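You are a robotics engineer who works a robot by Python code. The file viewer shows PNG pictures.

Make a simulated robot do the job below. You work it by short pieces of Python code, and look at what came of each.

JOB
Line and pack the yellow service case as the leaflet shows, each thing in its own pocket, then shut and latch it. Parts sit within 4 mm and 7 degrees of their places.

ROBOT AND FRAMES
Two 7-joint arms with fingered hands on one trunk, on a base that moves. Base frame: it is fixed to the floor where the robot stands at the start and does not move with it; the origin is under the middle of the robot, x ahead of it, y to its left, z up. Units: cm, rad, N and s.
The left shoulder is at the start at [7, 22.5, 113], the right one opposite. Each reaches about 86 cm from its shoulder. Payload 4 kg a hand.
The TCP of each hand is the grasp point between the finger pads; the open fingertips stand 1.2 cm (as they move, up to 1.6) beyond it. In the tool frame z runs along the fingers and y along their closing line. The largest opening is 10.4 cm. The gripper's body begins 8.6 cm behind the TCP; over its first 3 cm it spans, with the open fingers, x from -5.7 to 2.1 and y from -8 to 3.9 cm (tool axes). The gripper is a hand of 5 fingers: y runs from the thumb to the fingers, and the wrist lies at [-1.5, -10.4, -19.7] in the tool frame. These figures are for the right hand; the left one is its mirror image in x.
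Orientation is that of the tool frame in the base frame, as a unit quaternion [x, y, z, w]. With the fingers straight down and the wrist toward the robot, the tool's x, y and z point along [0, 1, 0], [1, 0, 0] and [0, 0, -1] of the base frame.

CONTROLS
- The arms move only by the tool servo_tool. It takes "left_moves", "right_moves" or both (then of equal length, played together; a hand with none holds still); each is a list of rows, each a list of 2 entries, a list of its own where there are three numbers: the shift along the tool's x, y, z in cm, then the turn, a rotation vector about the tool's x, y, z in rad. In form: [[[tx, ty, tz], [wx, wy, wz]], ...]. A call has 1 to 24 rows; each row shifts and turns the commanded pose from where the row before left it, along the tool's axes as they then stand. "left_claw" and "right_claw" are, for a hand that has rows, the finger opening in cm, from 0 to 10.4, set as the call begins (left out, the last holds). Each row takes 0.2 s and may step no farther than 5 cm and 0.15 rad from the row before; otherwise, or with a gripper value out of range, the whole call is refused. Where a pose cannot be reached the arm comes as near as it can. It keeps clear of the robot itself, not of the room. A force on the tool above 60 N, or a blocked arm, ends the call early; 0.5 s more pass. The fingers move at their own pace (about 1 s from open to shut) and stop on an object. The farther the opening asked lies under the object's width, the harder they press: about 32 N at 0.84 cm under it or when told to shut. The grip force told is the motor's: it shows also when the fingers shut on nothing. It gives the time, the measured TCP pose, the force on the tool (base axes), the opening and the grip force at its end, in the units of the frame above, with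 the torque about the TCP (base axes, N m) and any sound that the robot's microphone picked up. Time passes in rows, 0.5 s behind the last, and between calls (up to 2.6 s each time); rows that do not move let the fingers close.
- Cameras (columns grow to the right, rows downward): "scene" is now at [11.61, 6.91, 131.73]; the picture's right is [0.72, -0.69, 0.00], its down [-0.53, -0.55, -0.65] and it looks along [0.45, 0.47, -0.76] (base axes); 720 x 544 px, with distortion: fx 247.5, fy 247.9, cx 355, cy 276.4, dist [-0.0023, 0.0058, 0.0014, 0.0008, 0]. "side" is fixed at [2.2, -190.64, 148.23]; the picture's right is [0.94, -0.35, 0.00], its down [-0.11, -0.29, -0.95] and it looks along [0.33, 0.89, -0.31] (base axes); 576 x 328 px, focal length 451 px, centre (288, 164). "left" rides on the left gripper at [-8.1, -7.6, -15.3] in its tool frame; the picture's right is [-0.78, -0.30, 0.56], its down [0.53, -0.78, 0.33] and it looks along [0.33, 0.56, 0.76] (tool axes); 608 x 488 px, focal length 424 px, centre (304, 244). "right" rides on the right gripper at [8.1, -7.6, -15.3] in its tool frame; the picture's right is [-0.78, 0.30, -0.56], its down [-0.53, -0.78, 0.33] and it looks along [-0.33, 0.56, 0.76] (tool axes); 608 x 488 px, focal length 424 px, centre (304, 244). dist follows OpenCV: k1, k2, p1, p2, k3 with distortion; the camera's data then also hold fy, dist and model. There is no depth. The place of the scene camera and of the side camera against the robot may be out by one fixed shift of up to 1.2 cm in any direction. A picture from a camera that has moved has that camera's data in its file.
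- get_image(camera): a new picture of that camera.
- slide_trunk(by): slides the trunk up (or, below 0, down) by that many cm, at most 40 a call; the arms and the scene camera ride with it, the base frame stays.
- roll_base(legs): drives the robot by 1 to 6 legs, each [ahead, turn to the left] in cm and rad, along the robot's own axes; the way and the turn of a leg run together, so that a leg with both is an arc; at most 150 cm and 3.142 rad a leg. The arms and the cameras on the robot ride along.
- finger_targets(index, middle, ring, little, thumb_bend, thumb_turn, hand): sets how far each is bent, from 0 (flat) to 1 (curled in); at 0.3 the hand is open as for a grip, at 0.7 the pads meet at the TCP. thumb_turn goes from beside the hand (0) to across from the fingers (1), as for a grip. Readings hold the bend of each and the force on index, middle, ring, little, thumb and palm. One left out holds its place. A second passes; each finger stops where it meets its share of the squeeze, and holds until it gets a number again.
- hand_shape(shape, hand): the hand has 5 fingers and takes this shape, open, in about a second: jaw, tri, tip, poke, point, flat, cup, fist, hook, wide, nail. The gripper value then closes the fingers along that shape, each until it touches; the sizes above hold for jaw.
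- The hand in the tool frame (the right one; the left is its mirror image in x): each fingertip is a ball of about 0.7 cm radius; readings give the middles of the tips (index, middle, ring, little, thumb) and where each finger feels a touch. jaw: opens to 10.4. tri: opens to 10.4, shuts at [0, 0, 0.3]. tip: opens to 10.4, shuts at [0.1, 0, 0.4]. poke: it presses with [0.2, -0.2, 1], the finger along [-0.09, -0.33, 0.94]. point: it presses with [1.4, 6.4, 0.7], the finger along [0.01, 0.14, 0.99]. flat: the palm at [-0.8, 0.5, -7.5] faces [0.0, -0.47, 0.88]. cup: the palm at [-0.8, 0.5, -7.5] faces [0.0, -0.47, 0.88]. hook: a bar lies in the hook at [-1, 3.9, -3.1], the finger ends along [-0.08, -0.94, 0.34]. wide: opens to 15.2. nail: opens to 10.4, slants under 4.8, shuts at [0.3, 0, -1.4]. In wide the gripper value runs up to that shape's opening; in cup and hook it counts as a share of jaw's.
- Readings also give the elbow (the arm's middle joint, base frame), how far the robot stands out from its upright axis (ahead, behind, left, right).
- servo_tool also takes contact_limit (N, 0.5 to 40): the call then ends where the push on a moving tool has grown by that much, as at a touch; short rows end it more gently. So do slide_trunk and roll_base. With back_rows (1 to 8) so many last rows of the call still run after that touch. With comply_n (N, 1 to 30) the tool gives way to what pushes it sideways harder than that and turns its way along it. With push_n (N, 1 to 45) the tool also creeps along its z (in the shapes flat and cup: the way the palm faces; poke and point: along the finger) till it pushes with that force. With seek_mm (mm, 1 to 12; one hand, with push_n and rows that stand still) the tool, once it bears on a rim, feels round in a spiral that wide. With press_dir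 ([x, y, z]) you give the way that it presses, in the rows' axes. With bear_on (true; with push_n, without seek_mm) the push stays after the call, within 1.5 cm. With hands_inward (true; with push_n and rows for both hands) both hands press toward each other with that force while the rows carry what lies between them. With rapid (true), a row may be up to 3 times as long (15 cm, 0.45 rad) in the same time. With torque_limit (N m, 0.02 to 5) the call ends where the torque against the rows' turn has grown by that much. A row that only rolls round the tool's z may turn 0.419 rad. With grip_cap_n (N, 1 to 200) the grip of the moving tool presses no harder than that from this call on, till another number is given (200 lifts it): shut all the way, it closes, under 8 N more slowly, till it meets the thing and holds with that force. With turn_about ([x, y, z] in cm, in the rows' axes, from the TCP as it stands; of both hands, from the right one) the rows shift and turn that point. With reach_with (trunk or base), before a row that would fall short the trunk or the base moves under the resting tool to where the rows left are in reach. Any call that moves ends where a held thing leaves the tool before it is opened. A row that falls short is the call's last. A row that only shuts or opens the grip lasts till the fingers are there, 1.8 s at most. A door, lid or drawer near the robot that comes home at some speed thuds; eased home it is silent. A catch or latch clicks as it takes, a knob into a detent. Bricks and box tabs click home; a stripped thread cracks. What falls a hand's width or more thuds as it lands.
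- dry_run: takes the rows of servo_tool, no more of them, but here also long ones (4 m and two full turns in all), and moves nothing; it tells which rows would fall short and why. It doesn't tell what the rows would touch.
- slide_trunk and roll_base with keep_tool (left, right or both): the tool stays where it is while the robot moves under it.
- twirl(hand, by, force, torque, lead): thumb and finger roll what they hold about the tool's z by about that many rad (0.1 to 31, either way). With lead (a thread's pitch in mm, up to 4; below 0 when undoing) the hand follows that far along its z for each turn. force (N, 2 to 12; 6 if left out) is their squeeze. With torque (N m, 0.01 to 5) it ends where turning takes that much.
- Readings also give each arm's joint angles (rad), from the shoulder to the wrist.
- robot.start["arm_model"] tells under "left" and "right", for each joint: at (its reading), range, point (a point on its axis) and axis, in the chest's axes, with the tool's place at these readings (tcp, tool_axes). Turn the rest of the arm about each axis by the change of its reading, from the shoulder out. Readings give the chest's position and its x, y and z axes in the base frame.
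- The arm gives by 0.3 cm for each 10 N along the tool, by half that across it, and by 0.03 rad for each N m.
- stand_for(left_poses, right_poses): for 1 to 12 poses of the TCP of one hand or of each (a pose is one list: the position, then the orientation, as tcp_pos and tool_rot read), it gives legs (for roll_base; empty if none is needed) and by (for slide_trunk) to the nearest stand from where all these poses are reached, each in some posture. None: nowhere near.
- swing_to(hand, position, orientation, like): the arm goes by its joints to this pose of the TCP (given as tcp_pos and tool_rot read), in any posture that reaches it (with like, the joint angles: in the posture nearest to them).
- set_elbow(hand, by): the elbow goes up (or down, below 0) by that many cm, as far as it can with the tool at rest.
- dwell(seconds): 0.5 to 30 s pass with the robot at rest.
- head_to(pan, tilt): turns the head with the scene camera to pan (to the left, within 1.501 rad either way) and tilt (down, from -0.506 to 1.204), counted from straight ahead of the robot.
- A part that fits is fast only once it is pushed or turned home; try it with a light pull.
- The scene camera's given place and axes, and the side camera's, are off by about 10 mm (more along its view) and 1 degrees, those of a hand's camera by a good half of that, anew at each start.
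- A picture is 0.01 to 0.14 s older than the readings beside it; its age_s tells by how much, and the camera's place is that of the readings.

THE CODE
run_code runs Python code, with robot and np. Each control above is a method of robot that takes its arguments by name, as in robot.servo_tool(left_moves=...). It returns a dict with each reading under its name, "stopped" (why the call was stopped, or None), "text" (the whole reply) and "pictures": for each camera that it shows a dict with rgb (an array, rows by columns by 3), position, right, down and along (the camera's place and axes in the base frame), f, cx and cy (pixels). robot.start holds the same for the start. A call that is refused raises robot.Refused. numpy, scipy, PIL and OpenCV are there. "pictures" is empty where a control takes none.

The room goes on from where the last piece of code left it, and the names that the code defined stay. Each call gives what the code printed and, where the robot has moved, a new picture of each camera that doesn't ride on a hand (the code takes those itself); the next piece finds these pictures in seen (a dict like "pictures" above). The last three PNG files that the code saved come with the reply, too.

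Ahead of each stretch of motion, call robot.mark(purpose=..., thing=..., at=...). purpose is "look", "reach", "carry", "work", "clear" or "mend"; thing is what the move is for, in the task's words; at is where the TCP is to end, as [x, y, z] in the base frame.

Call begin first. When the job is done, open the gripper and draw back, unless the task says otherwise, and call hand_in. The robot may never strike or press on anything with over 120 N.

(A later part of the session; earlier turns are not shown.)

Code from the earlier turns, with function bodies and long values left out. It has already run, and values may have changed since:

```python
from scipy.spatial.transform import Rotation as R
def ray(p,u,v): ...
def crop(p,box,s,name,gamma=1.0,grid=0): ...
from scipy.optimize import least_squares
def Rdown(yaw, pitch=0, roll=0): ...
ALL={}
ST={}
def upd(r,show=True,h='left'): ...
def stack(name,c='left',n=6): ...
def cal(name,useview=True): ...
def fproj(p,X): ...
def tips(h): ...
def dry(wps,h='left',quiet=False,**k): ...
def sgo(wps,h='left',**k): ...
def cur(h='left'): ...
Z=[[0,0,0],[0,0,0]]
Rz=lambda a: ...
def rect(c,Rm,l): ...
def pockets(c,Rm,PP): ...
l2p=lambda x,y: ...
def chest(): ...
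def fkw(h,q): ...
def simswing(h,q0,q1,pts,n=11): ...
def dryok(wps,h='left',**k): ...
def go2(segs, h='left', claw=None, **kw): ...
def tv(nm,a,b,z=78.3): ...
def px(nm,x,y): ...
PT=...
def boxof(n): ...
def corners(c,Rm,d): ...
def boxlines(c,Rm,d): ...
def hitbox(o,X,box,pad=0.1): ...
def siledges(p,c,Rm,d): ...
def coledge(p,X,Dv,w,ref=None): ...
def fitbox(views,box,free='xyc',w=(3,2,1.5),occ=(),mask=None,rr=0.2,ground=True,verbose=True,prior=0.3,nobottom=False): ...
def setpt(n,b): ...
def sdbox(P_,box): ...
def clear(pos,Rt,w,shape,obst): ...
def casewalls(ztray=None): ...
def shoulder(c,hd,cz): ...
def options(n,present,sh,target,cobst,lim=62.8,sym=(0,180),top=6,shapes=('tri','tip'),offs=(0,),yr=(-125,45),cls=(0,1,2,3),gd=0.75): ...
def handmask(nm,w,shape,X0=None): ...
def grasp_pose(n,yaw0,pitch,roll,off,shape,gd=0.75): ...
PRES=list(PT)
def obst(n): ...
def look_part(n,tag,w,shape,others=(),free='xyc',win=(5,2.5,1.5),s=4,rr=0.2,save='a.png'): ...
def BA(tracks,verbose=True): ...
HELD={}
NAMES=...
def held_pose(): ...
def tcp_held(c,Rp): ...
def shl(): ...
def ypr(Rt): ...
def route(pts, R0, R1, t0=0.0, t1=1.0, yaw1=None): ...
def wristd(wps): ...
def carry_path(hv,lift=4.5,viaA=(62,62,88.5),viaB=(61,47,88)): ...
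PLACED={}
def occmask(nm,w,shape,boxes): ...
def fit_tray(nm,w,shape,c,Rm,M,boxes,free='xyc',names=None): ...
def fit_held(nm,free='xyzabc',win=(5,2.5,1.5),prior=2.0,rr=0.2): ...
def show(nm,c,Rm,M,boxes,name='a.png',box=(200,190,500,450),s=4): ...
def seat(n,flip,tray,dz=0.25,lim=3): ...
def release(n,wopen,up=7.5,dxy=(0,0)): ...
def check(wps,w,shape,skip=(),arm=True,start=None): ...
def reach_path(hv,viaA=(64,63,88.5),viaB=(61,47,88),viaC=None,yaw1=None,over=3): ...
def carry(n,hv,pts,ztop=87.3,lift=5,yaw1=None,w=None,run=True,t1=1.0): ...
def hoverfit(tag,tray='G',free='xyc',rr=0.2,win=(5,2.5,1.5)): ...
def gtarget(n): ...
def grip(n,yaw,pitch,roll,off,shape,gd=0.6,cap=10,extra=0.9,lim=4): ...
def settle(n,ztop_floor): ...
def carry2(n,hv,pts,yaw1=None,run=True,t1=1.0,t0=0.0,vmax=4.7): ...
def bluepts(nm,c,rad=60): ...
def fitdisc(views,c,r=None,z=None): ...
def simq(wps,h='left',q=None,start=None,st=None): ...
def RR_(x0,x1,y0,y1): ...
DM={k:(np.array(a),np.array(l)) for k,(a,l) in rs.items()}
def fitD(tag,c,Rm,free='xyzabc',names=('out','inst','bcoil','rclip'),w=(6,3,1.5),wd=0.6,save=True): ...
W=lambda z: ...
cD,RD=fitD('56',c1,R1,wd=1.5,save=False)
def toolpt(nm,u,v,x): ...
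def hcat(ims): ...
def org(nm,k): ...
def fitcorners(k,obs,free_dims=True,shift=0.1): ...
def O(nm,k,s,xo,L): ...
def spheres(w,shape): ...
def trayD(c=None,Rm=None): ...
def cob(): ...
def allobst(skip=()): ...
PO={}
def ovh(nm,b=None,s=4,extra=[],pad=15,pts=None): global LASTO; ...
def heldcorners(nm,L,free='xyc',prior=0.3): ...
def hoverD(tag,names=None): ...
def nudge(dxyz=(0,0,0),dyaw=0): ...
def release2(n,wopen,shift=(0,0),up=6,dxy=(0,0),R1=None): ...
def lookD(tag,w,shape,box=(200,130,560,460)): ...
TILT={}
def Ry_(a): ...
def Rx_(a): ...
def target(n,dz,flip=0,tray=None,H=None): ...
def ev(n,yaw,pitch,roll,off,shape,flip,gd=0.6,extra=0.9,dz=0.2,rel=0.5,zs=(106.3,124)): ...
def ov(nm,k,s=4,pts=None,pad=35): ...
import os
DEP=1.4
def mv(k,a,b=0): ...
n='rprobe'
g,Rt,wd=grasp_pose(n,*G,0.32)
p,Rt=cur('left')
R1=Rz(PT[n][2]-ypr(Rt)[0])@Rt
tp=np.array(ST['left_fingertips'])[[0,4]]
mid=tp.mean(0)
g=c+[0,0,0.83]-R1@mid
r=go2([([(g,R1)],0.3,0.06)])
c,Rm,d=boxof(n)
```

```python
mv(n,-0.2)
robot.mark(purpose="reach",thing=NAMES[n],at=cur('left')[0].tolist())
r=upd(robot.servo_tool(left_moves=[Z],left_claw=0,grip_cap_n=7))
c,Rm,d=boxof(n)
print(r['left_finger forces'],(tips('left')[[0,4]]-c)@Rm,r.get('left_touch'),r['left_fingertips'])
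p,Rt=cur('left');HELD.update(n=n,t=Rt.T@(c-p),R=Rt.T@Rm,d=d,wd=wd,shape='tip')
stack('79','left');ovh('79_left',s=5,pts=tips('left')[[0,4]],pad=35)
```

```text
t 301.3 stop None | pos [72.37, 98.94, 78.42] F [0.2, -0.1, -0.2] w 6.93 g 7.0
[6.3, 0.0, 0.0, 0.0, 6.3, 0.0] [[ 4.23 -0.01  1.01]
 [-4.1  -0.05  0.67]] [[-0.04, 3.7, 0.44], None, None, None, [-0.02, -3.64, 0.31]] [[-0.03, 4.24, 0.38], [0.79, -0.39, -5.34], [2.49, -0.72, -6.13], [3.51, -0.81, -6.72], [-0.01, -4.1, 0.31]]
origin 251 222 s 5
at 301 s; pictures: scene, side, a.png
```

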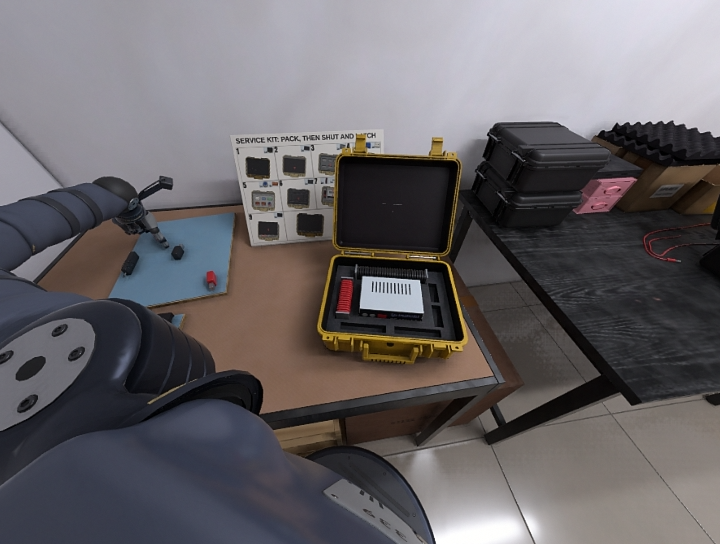

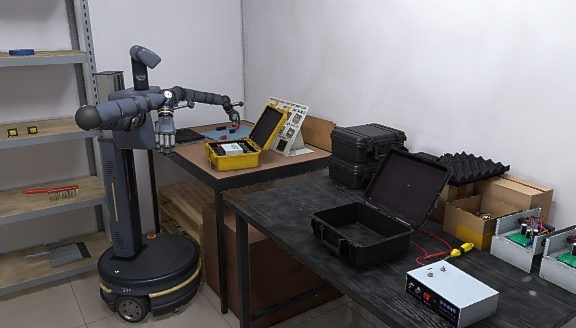

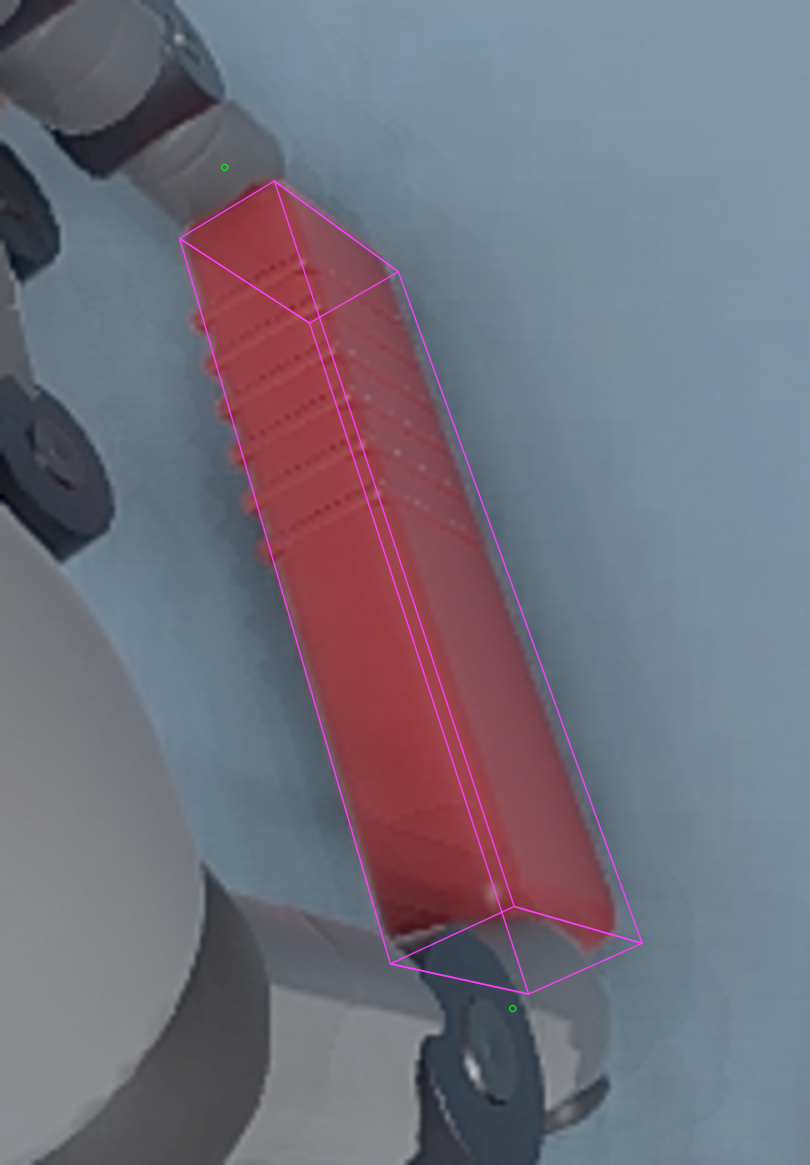

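```python
HELD['t']+=np.array([0.05,0.09,0]);PRES.remove(n)
hv=tcp_held(*target(n,DEP+1.2,-90));print(hv[0],ypr(hv[1]));p,Rt=cur('left')
wps=[(p+[0,0,4],Rt),(np.array([67,87,86.5]),Rdown(30,2,-4)),(np.array([59,66,88.5]),Rdown(-35,2,-4)),(np.array([51,49,88.8]),Rdown(-85,2,-6)),(hv[0]+[0.4,1,4],hv[1]),hv]
check(wps,HELD['wd'],'tip',skip=('table',));assert dry(wps,vmax=4.3)
robot.mark(purpose="carry",thing=NAMES[n],at=hv[0].tolist())
r=sgo(wps,vmax=4.3);print(r['left_finger forces'],r.get('left_touch'))
stack('80','left');nm='80_left'
cg,Rg=fit_tray(nm,HELD['wd'],HELD['shape'],cD,RD,DM,[held_pose()]+list(PLACED.values()))
ovh(nm,extra=[rect(cg+Rg@a,Rg,l) for a,l in DM.values()],pad=50,s=4)
```

```text
[45.96 37.45 84.79] [-89.85   2.83  -3.79]
wrist (np.float64(25.2), np.float64(54.4), 27) | nearest [(1.18, 'p_rcoil', '98%'), (1.2, 'tray', '100%'), (1.92, 'wL', '100%'), (2.09, 'p_inst', '98%'), (2.54, 'wF', '100%')]
6 rows: every row is in reach
t 306.6 stop None | pos [49.14, 45.12, 88.95] F [-0.4, -0.8, 0.0] w 6.92 g 6.7
t 308.1 stop None | pos [45.9, 37.65, 85.01] F [0.6, 0.5, 1.2] w 6.92 g 6.9
   err [-0.09  0.14  0.16] [-0.35 -0.15 -0.34] q [ 1.66  1.46 -1.77  2.46  1.61 -0.8  -0.08] elb [45.6, 79.96, 106.42] chest z 106.32
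[6.4, 0.0, 0.0, 0.0, 6.1, 0.0] [[0.02, 3.81, 0.44], None, None, None, [0.02, -3.65, 0.31]]
tray shift [-0.23  0.03  0.  ] yaw 0.22
origin 235 206 s 4
at 308 s; pictures: scene, side, a.png
```

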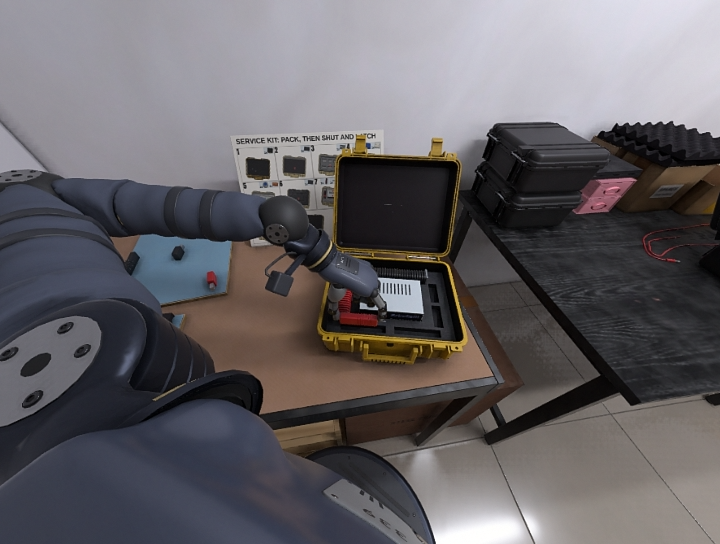

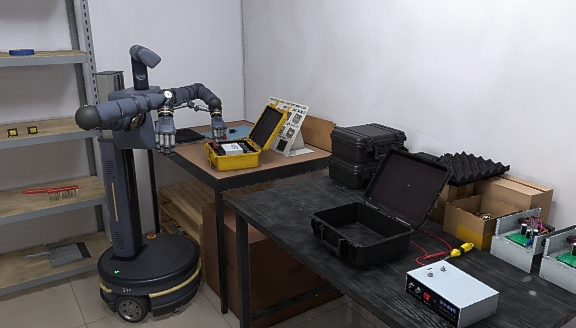

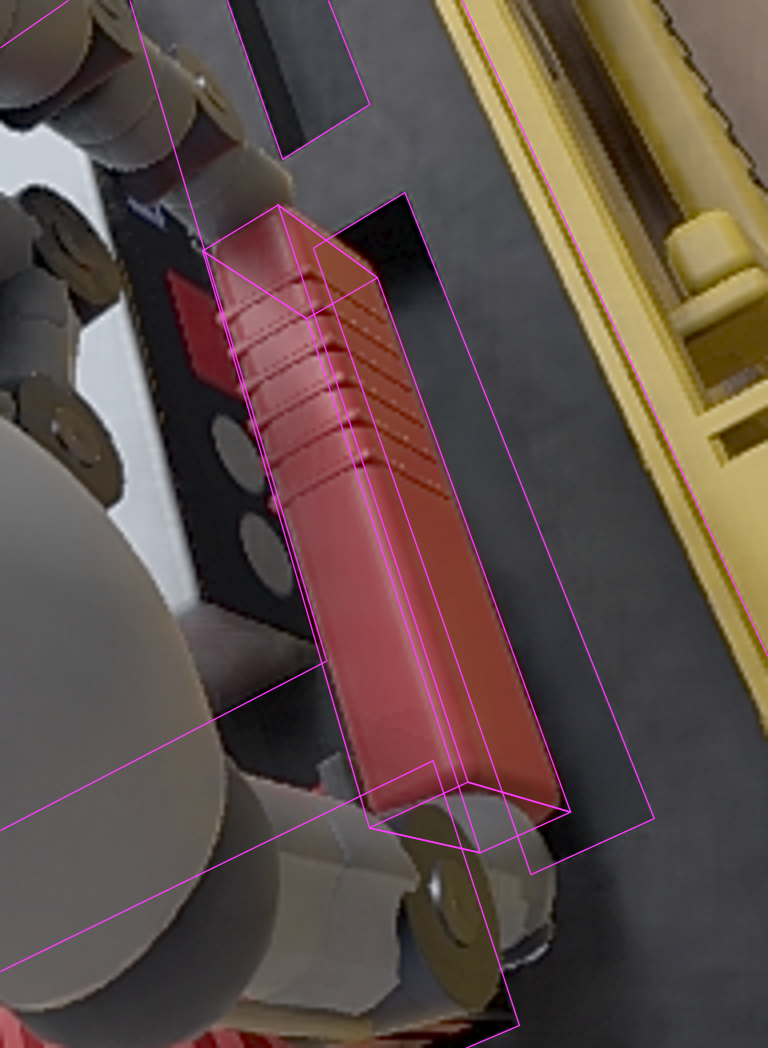

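```python
r,dz=seat(n,-90,trayD(cg,Rg),dz=0.25,lim=2);print(r.get('left_touch'))
stack('81','left');nm='81_left';cg,Rg=fit_tray(nm,HELD['wd'],HELD['shape'],cg,Rg,DM,[held_pose()]+list(PLACED.values()))
ovh(nm,extra=[rect(cg+Rg@a,Rg,l) for a,l in DM.values()],pad=50,s=4)
c,Rm,d=held_pose();t=target(n,0,-90,trayD(cg,Rg));print(c-t[0])
```

```text
tips above plate [1.11 7.11 0.77]
t 310.0 stop None | pos [45.86, 37.48, 82.62] F [-0.9, -0.3, 0.5] w 6.92 g 7.2
   err [-0.06  0.01  0.12] [ 0.09 -0.05 -0.07] ff [6.1, 0.0, 0.0, 0.0, 6.2, 0.0] T [-0.01, -0.02, 0.02]
part vs seat [-0.06  0.01  0.37] [ 0.09 -0.05 -0.07]
[[0.01, 3.82, 0.43], None, None, None, [0.06, -3.53, 0.25]]
tray shift [-0.18  0.12  0.  ] yaw 0.19
origin 235 206 s 4
[ 0.14 -0.09  0.37]
at 310 s; pictures: scene, side, a.png
```

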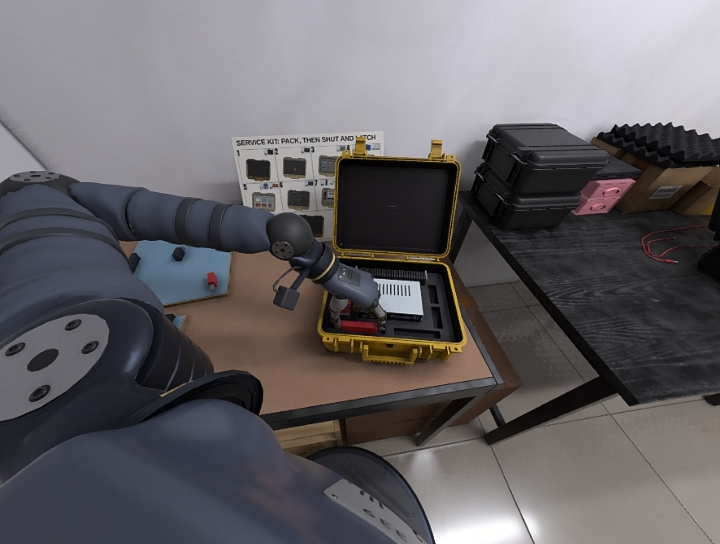

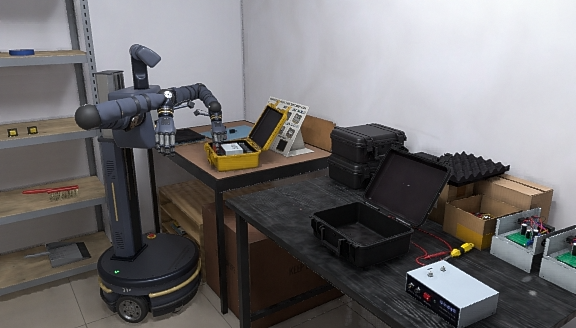

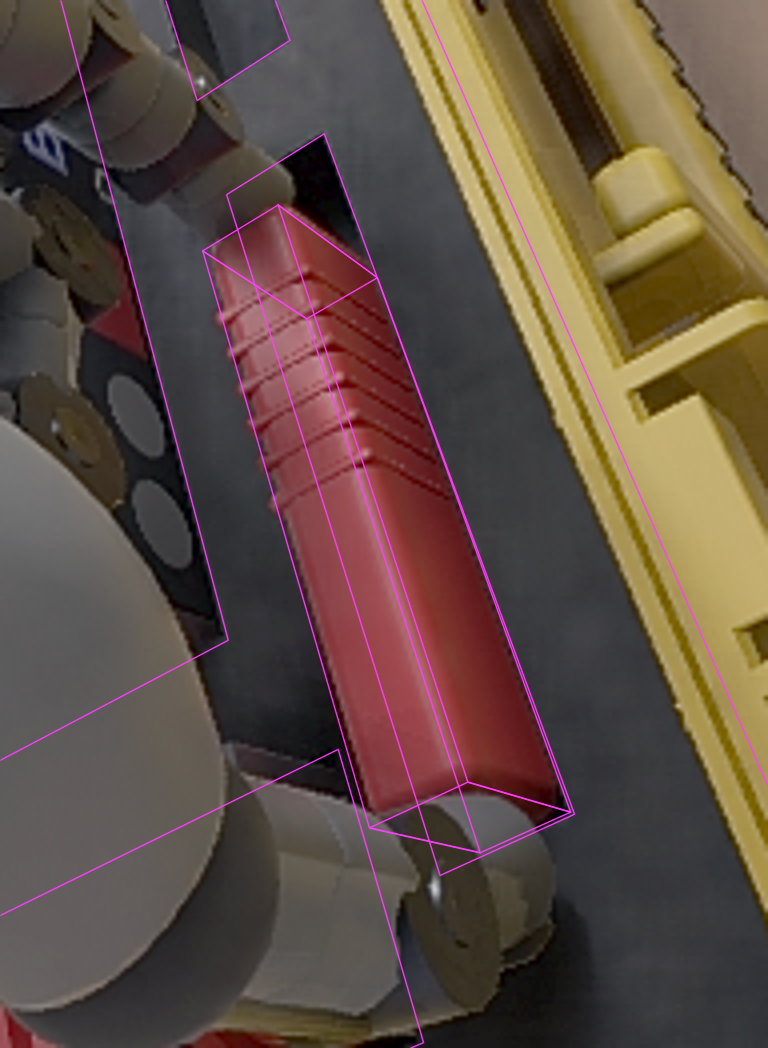

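```python
r=release2(n,7.8,shift=(0,0.05),up=6,dxy=(1.5,2))
cg,Rg=lookD('82',7.8,'tip',box=(240,170,540,470))
```

```text
t 312.3 stop None | pos [47.3, 39.52, 88.58] F [0.0, -0.4, 0.1] w 7.64 g 0.1
[]
tray shift [-0.18 -0.1   0.  ] yaw 0.03
at 312 s; pictures: scene, side, a.png
```

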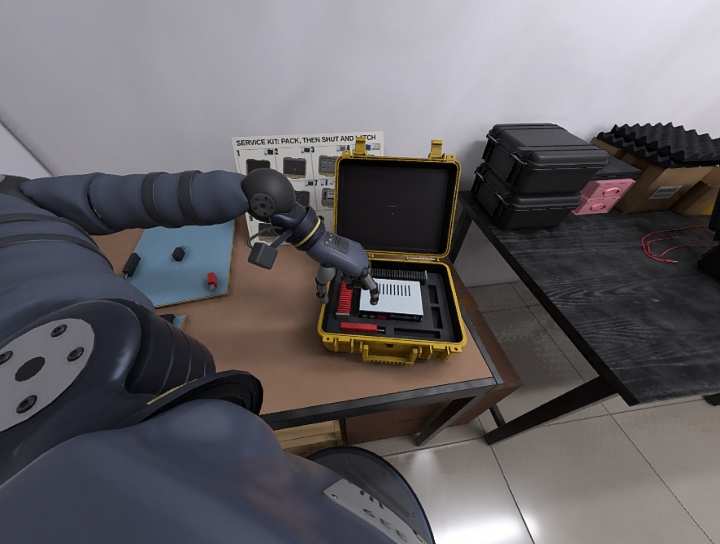

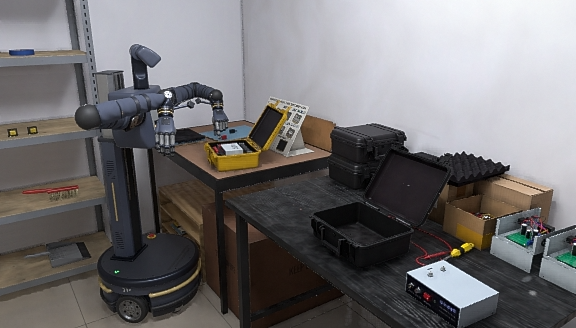

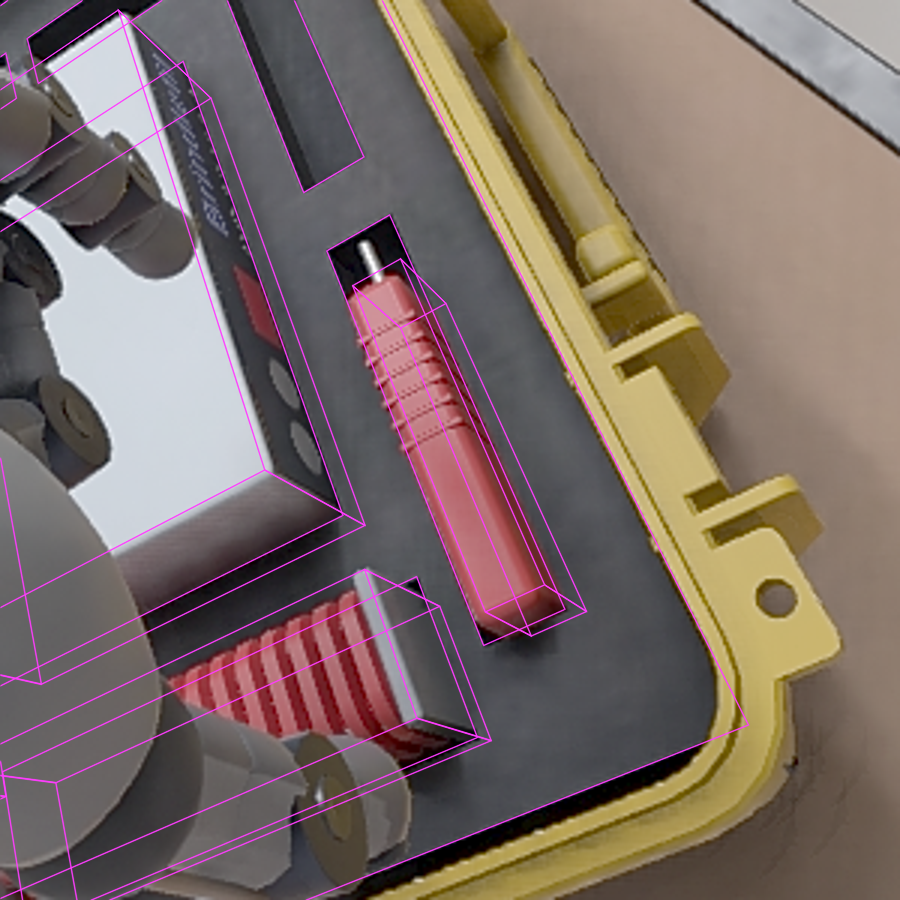

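```python
a,l=DM['rprobe'];PLACED['rprobe']=(cD+RD@(a+PO['rprobe'])+[0,0,-DEP+1.26],RD@Rz(-90),PLACED['rprobe'][2])
n='bprobe';G=(-70,0,17,-2.2,'tip');TILT['bprobe']=Ry_(4)
for dz in(0.3,0.5): ev(n,*G,-90,gd=0.55,dz=dz,rel=0.3)
g,Rt,wd=grasp_pose(n,*G,0.55);hv=(g+[0,0,3.5],Rt);p,R0=cur('left')
wps=route([p,(51,52,89.3),(58,90,85.5),hv[0]],R0,Rt,t0=0.3)
check(wps,7.8,'tip');assert dry(wps)
robot.mark(purpose="reach",thing=NAMES[n],at=g.tolist())
r=sgo(wps,claw=wd+1.3)
look_part(n,'83',wd+1.3,'tip',win=(4,2,1.5))
ovh('83_left',boxof(n),s=5,pts=tips('left')[[0,4]],pad=45)
c,Rm,d=boxof(n);print((tips('left')[[0,4]]-c)@Rm)
```

```text
bprobe -70 0 17 -2.2 tip | pick [61.8, 66.7] 1.14 mat | place [-0. -4. 17.] [36.9, 42.6] [36.7, 40.3] [(0.02, 'tray'), (0.16, 'wF'), (0.34, 'inst')]
bprobe -70 0 17 -2.2 tip | pick [61.8, 66.7] 1.14 mat | place [-0. -4. 17.] [36.9, 42.5] [36.7, 40.2] [(0.22, 'tray'), (0.24, 'wF'), (0.34, 'inst')]
wrist (np.float64(26.1), np.float64(61.4), 15) | nearest [(3.56, 'wL', '0%'), (3.75, 'bprobe', '93%'), (3.87, 'p_inst', '0%'), (4.34, 'p_rcoil', '0%'), (5.24, 'table', '100%')]
15 rows: every row is in reach
t 315.8 stop None | pos [60.33, 100.25, 81.99] F [-0.3, 0.4, -0.1] w 2.52 g 0.1
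   err [ 0.05 -0.06  0.17] [-0.33 -0.02 -0.22] q [ 1.96  1.97 -1.75  0.69  2.05 -1.59 -2.06] elb [31.29, 86.41, 101.6] chest z 106.03
  c [ 62.39 100.96  77.18] ypr [-160.59    0.      0.  ] d [7.15 1.15 2.52] n 25 med 0.26
bprobe moved by [ 0.07 -0.01 -0.09]
origin 252 264 s 5
[[ 2.16  2.    4.4 ]
 [ 2.24 -1.95  4.4 ]]
at 316 s; pictures: scene, side, a.png
```

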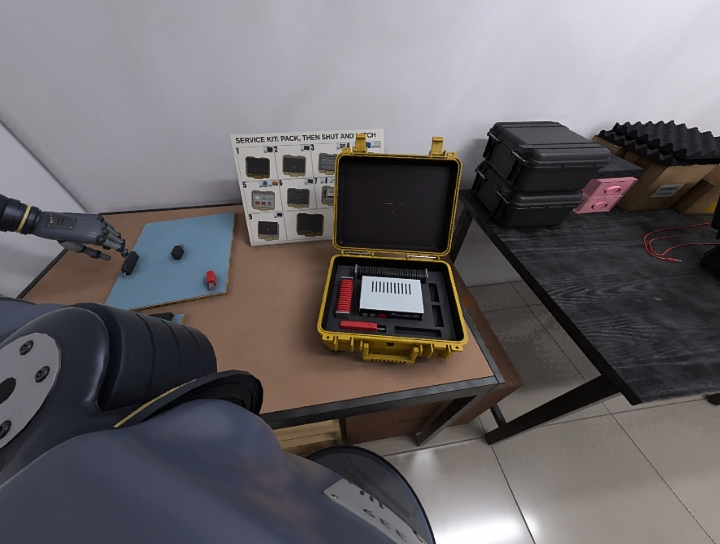

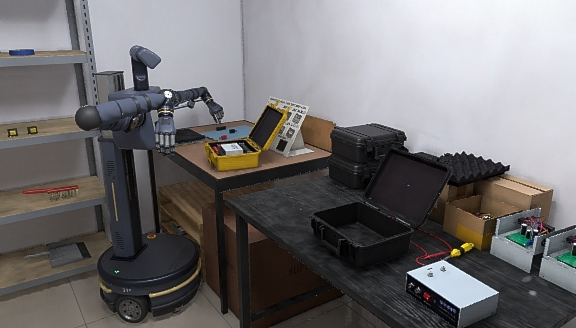

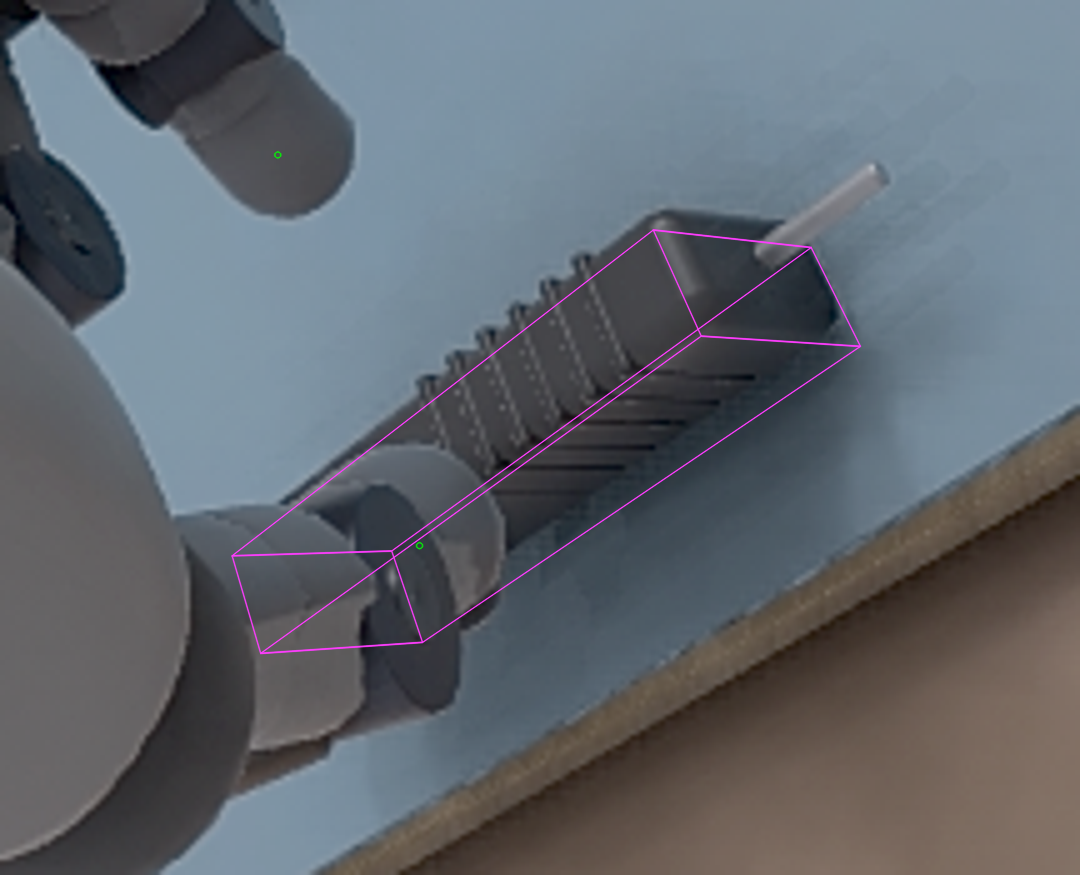

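```python
mv(n,0.0,0.27)
b=fitbox(['83_left'],boxof(n),free='xyc',w=(2,1.5),occ=[],mask=handmask('83_left',2.5,'tip'),rr=0.2,prior=1.0);setpt(n,b)
ovh('83_left',boxof(n),s=4,pts=tips('left')[[0,4]],pad=45);os.replace('a.png','b.png')
ok=grip(n,*G,gd=0.58,extra=1.3,cap=10,lim=3);print(ok,HELD['t'],ST['left_fingertips'])
stack('84','left');ovh('84_left',s=5,pts=tips('left')[[0,4]],pad=45)
```

```text
c [ 62.37 100.69  77.18] ypr [-159.97    0.      0.  ] d [7.15 1.15 2.52] n 34 med 0.22
origin 252 258 s 4
clearance (np.float64(6.878512347748505), 'bclip')
t 317.7 stop None | pos [60.37, 100.08, 78.13] F [-1.3, 1.3, 0.4] w 2.52 g 0.1
   err [ 0.19  0.14 -0.02] [ 0.35  0.05 -0.09] ff [0.0, 0.0, 0.0, 0.1, 0.0, 0.0] T [-0.01, -0.01, -0.02]
t 319.2 stop None | pos [60.35, 100.1, 78.12] F [0.3, 0.9, 0.6] w 0.94 g 9.7
  ff [9.2, 0.0, 0.1, 0.0, 9.3, 0.1] tips [[-0.13, 1.13, 0.39], [0.86, -0.32, -5.24], [-0.08, -1.12, 0.29]] [[-0.16, 0.77, 0.43], None, None, None, [-0.04, -0.64, 0.36]]
True [1.71 0.06 1.56] [[-0.13, 1.13, 0.39], [0.86, -0.32, -5.24], [2.53, -0.73, -6.09], [3.61, -0.71, -6.65], [-0.08, -1.12, 0.29]]
origin 199 253 s 5
at 319 s; pictures: scene, side, b.png, a.png
```

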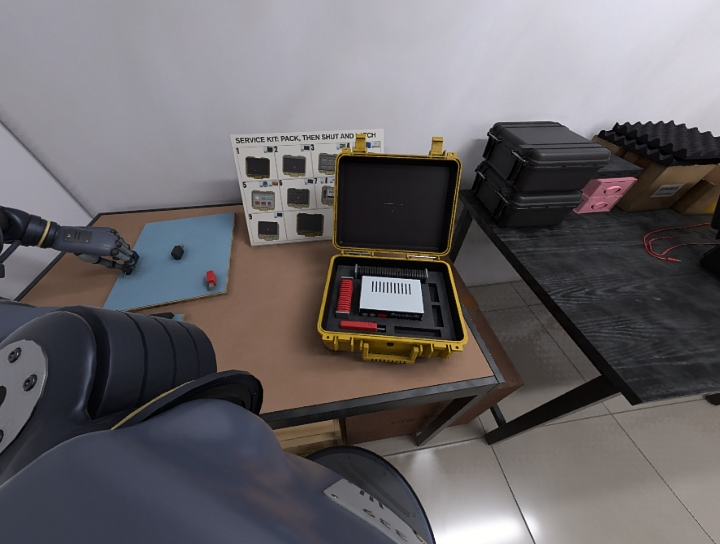

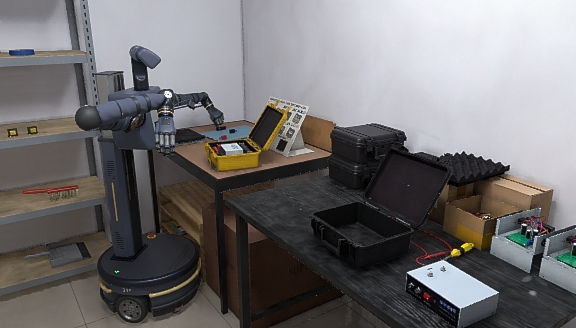

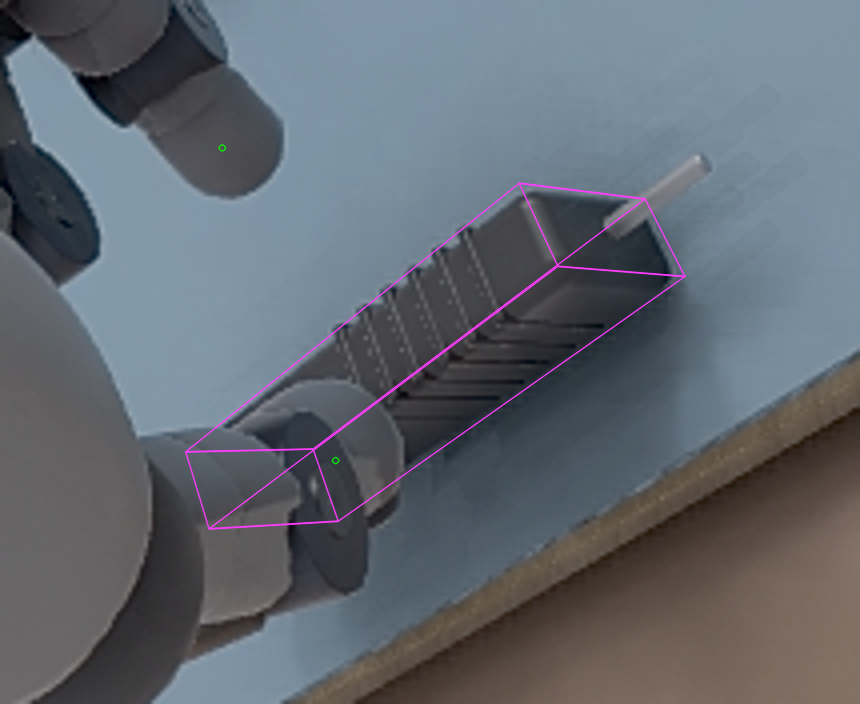

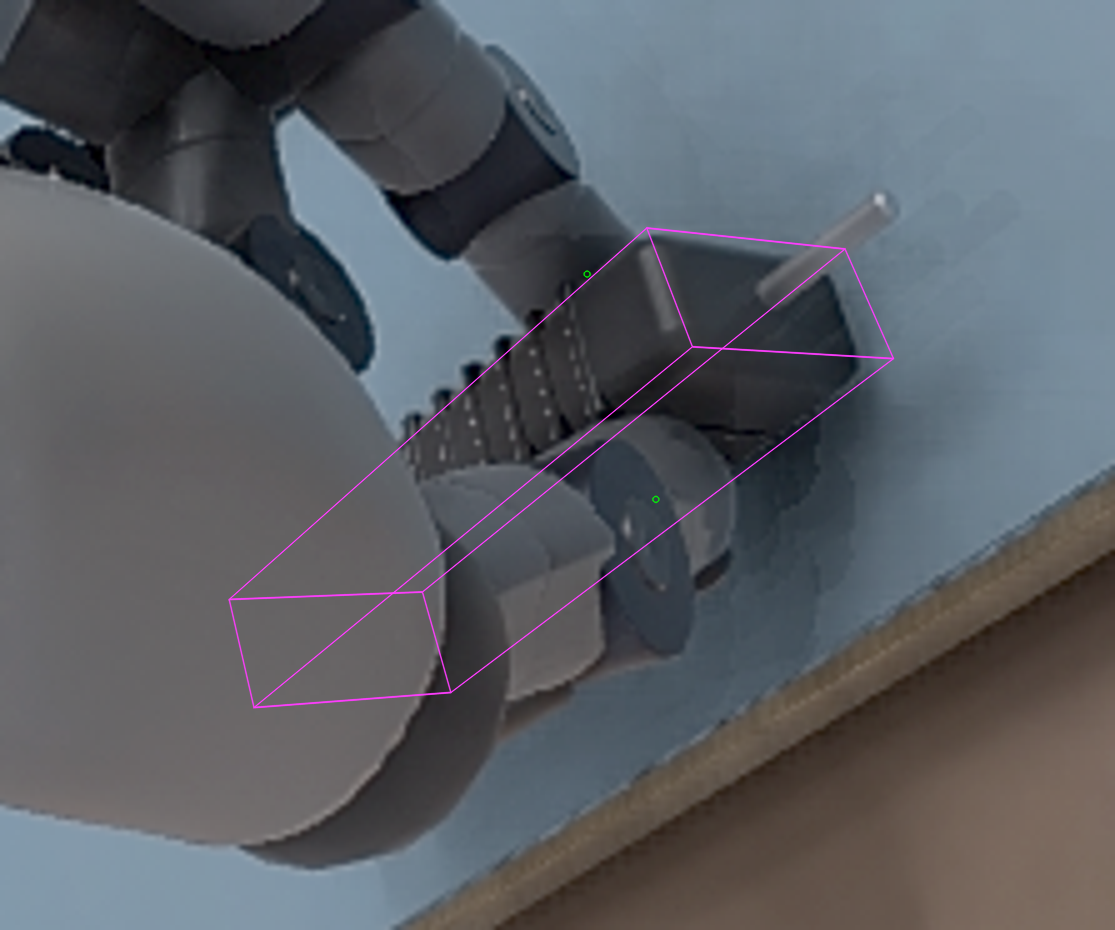

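```python
PRES.remove(n)
hv=tcp_held(*target(n,DEP+1.2,-90));print(hv[0],ypr(hv[1]));p,Rt=cur('left')
robot.mark(purpose="carry",thing=NAMES[n],at=hv[0].tolist())
r=go2([([(p+[0,0,4],Rt)],1.5,0.1)]);print(r['left_fingertips'],r.get('left_touch'))
stack('85','left');ovh('85_left',s=6,pad=35)
```

```text
[46.03 24.34 84.6 ] [-0.42 -4.33 17.06]
t 320.3 stop None | pos [60.28, 100.2, 82.24] F [-0.8, 0.8, 0.1] w 0.93 g 9.8
   err [-0.1   0.06  0.13] [0.07 0.04 0.02] ff [9.2, 0.0, 0.0, 0.0, 9.4, 0.0] T [-0.02, 0.02, 0.04]
[[-0.13, 1.13, 0.39], [0.74, -0.1, -5.84], [2.52, -0.39, -6.57], [3.63, -0.59, -6.96], [-0.08, -1.12, 0.29]] [[-0.1, 0.75, 0.45], None, None, None, [0.04, -0.7, 0.3]]
origin 209 263 s 6
at 320 s; pictures: scene, side, a.png
```

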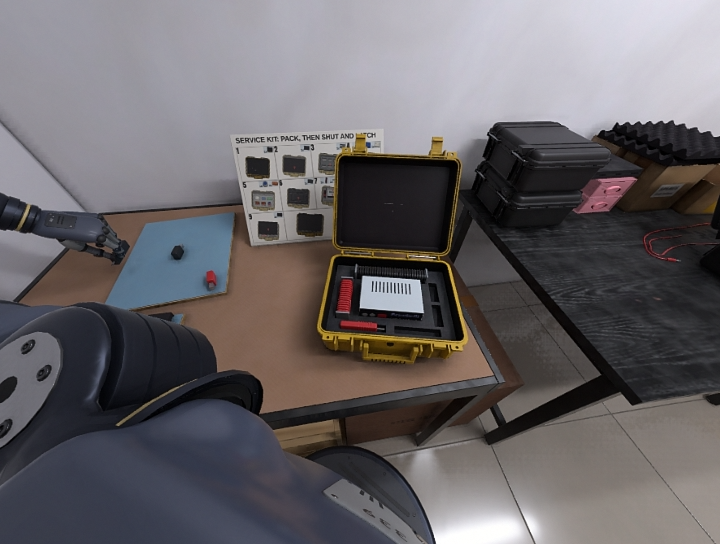

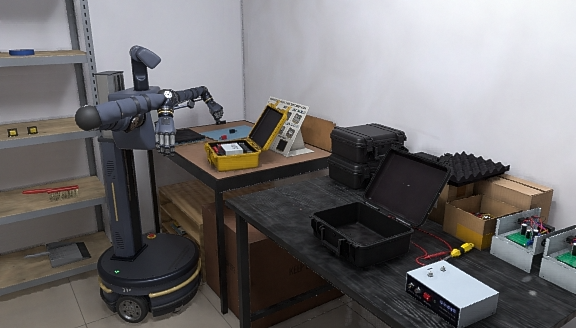

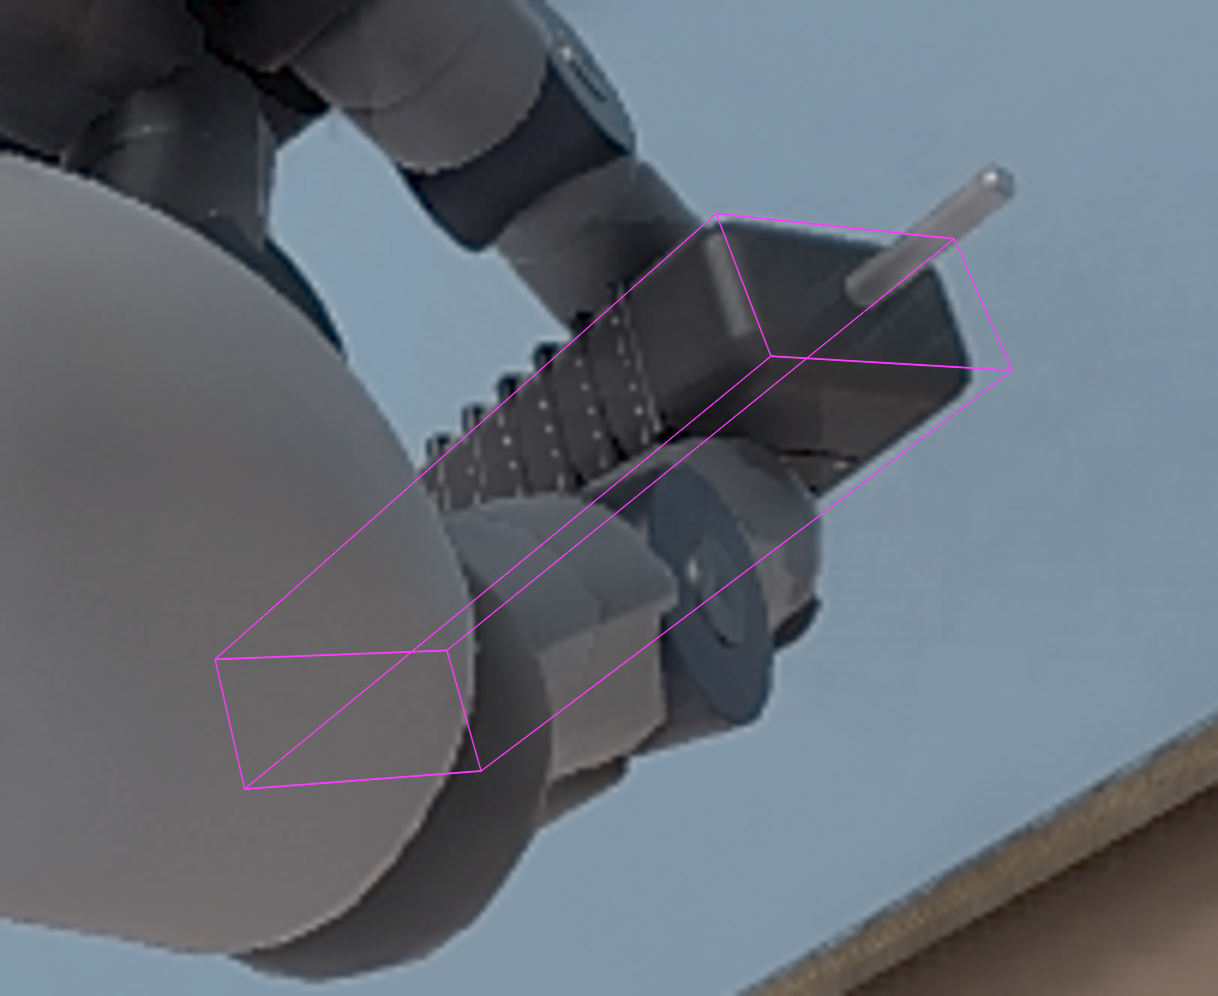

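```python
def px(o,u,v): return np.array([o[0]+(u+.5)/o[2]-.5,o[1]+(v+.5)/o[2]-.5])
c,Rm,d=boxof(n);o83=(252,264,5);o85=(209,263,6)
def loc(u,v,ax,val):
    o,dr=ray(cal('83_left'),*px(o83,u,v));o=Rm.T@(o-c);dr=Rm.T@dr;return o+dr*(val-o[ax])/dr[ax]
F=[(loc(878,175,1,0),(997,183)),(loc(765,255,1,0),(858,293)),(loc(836,322,2,-1.2),(970,380))]+[(loc(*a,2,1.26),b) for a,b in zip([(583,258),(551,281),(520,306),(488,331),(457,355),(426,379)],[(620,285),(583,316),(546,346),(510,378),(475,408),(438,438)])]+[(loc(663,222,2,1.22),(712,235)),(loc(693,290,2,1.22),(740,335))]
print(np.array([f[0] for f in F]))
def pnp(nm,o,F,tp=0.15,rp=4):
    c0_,R0_,_=held_pose();piv=cur('left')[0]
    def mk(x): Q=R.from_rotvec(np.radians(x[3:])).as_matrix();return piv+Q@(c0_-piv)+x[:3],Q@R0_
    def f(x):
        c_,R_=mk(x);return np.r_[np.concatenate([(fproj(cal(nm),c_+R_@a)[0]-px(o,*b))/0.6 for a,b in F]),x[:3]/tp,x[3:]/rp]
    s=least_squares(f,np.zeros(6));J=s.jac;print('x',s.x,'sd',np.sqrt(np.diag(np.linalg.inv(J.T@J))),'res',np.abs(s.fun[:-6]).max()*0.6);return mk(s.x)
c2,R2=pnp('85_left',o85,F);print(R.from_matrix(R2).as_euler('ZYX',degrees=True),R.from_matrix(held_pose()[1]).as_euler('ZYX',degrees=True))
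ovh('85_left',(c2,R2,d),s=6,pad=35)
```

```text
[[ 5.11  0.   -0.18]
 [ 3.65  0.   -0.09]
 [ 3.37 -0.54 -1.2 ]
 [ 2.57  0.52  1.26]
 [ 2.09  0.54  1.26]
 [ 1.6   0.54  1.26]
 [ 1.09  0.55  1.26]
 [ 0.58  0.56  1.26]
 [ 0.06  0.56  1.26]
 [ 3.59  0.31  1.22]
 [ 3.57 -0.43  1.22]]
x [ 0.25 -0.11 -0.05  1.78  2.79 -1.36] sd [0.07 0.02 0.07 0.72 0.59 0.42] res 0.837646210302978
[-161.26   -2.06   -2.69] [-159.95   -0.02   -0.08]
origin 210 262 s 6
at 320 s; pictures: a.png
```

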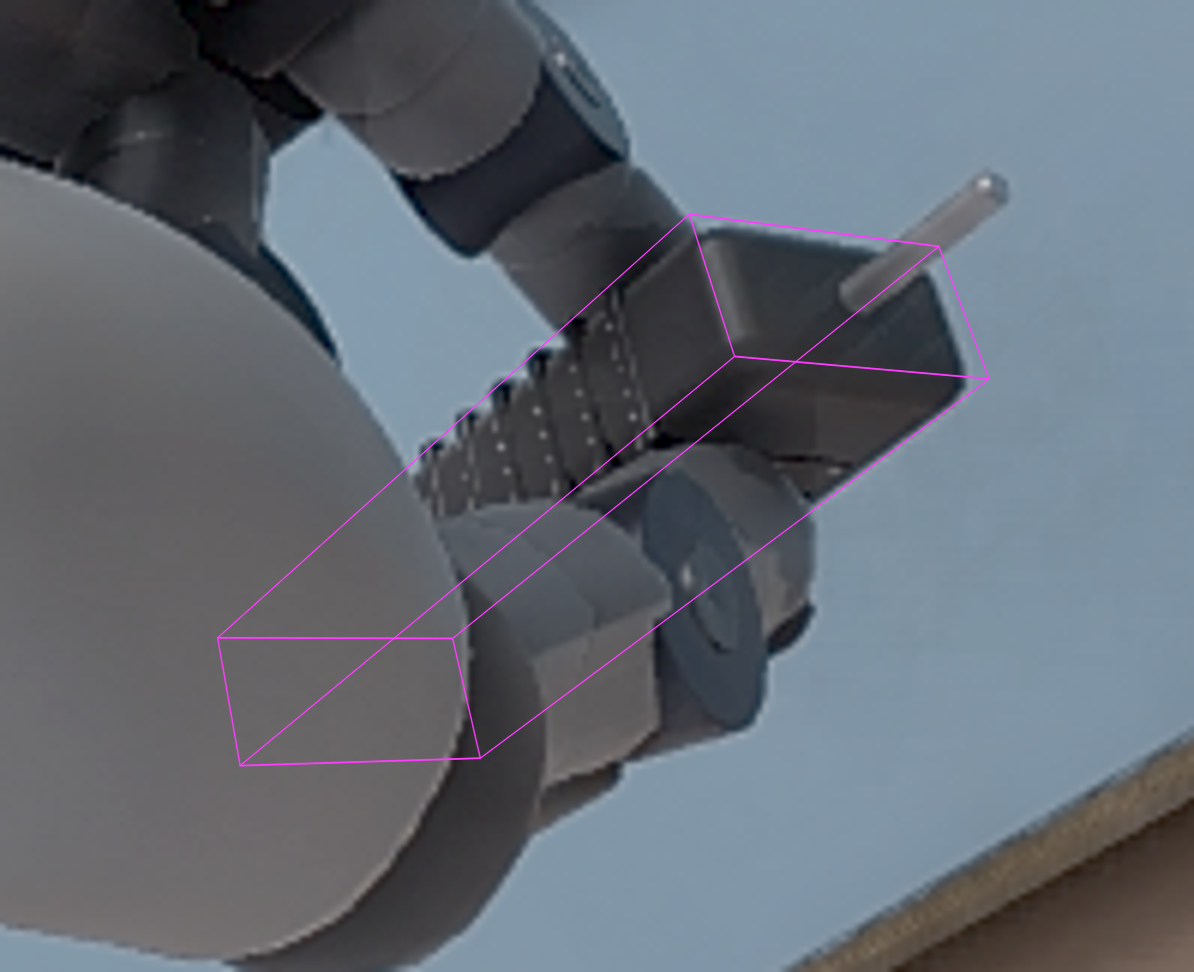

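```python
p,Rt=cur('left');HELD.update(t=Rt.T@(c2-p),R=Rt.T@R2)
hv=tcp_held(*target(n,DEP+1.2,-90));print(hv[0],ypr(hv[1]))
wps=[(np.array([59,90,86]),Rdown(-68,0,17)),(np.array([57,62,89]),Rdown(-60,-2,15)),(np.array([53,40,89.3]),Rdown(-30,-4,16)),(hv[0]+[0.8,1.5,3.7],hv[1]),hv]
check(wps,HELD['wd'],'tip',skip=('table',));assert dry(wps,vmax=4.5)
robot.mark(purpose="carry",thing=NAMES[n],at=hv[0].tolist())
r=sgo(wps,vmax=4.5);print(r['left_finger forces'],r.get('left_touch'))
stack('86','left');nm='86_left'
cg,Rg=fit_tray(nm,HELD['wd'],HELD['shape'],cD,RD,DM,[held_pose()]+list(PLACED.values()))
ovh(nm,extra=[rect(cg+Rg@a,Rg,l) for a,l in DM.values()],pad=70,s=4)
stack('86','scene');crop(ALL['86_scene'],(340,270,470,360),8,'b.png',gamma=0.6)
```

```text
[45.85 24.14 84.64] [ 0.92 -1.67 19.13]
wrist (np.float64(21.6), np.float64(61.2), 19) | nearest [(0.81, 'p_inst', '100%'), (1.02, 'wF', '100%'), (1.16, 'tray', '100%'), (2.97, 'wL', '73%'), (3.46, 'p_rcoil', '80%')]
19 rows: left hand would fall short: row 11, 12, 13, 14, 15, 16, 17, 18, 19 (row 11: joint 4 at its end (1 is at the shoulder); short by 3.5 cm and 0.087 rad; another posture of the arm reaches the last pose; with reach_with the robot looks for a place from which the rows are in reach)
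Traceback (most recent call last):
  File "code183", line 4, in <module>
    check(wps,HELD['wd'],'tip',skip=('table',));assert dry(wps,vmax=4.5)
                                                       ~~~^^^^^^^^^^^^^^
AssertionError
at 320 s; pictures: scene, side
```

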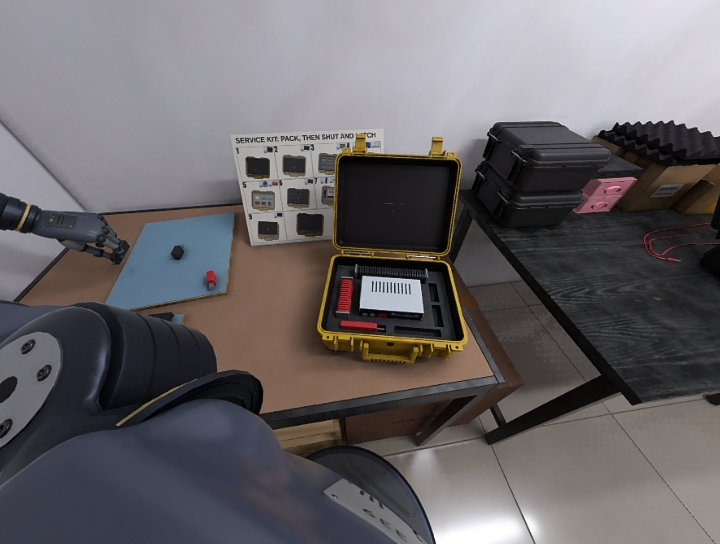

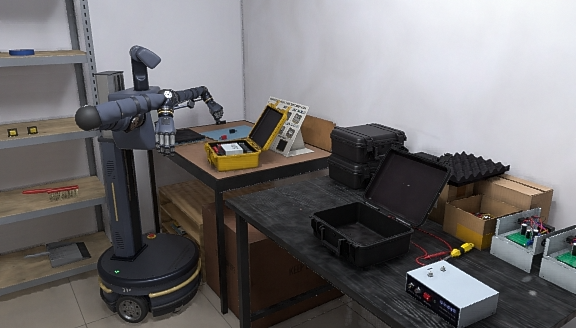

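```python
wps=[(np.array([60,90,86]),Rdown(-68,0,16)),(np.array([60,62,89]),Rdown(-60,-4,12)),(np.array([57,42,89.5]),Rdown(-35,-6,14)),(hv[0]+[1.2,1.5,3.9],hv[1]),hv]
check(wps,HELD['wd'],'tip',skip=('table',));assert dry(wps,vmax=4.5)
robot.mark(purpose="carry",thing=NAMES[n],at=hv[0].tolist())
r=sgo(wps,vmax=4.5);print(r['left_finger forces'],r.get('left_touch'))
stack('86','left');nm='86_left'
cg,Rg=fit_tray(nm,HELD['wd'],HELD['shape'],cD,RD,DM,[held_pose()]+list(PLACED.values()))
ovh(nm,extra=[rect(cg+Rg@a,Rg,l) for a,l in DM.values()],pad=70,s=4)
stack('86','scene');crop(ALL['86_scene'],(340,270,470,360),8,'b.png',gamma=0.6)
```

```text
wrist (np.float64(26.2), np.float64(61.2), 20) | nearest [(0.81, 'p_inst', '100%'), (1.02, 'wF', '100%'), (1.16, 'tray', '100%'), (2.99, 'wL', '71%'), (3.52, 'p_rcoil', '78%')]
20 rows: every row is in reach
t 324.8 stop None | pos [46.02, 23.96, 84.67] F [0.0, -0.4, -0.8] w 0.93 g 10.1
   err [ 0.22 -0.27 -0.01] [ 0.24 -0.54  0.3 ] q [ 1.93  0.15 -1.97  2.01  1.5  -1.77  2.21] elb [52.75, 41.48, 117.05] chest z 105.95
[9.3, 0.0, 0.0, 0.0, 9.3, 0.0] [[-0.07, 0.72, 0.38], None, None, None, [0.03, -0.66, 0.29]]
tray shift [-0.06 -0.16  0.  ] yaw 0.23
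origin 175 227 s 4
at 325 s; pictures: scene, side, a.png, b.png
```

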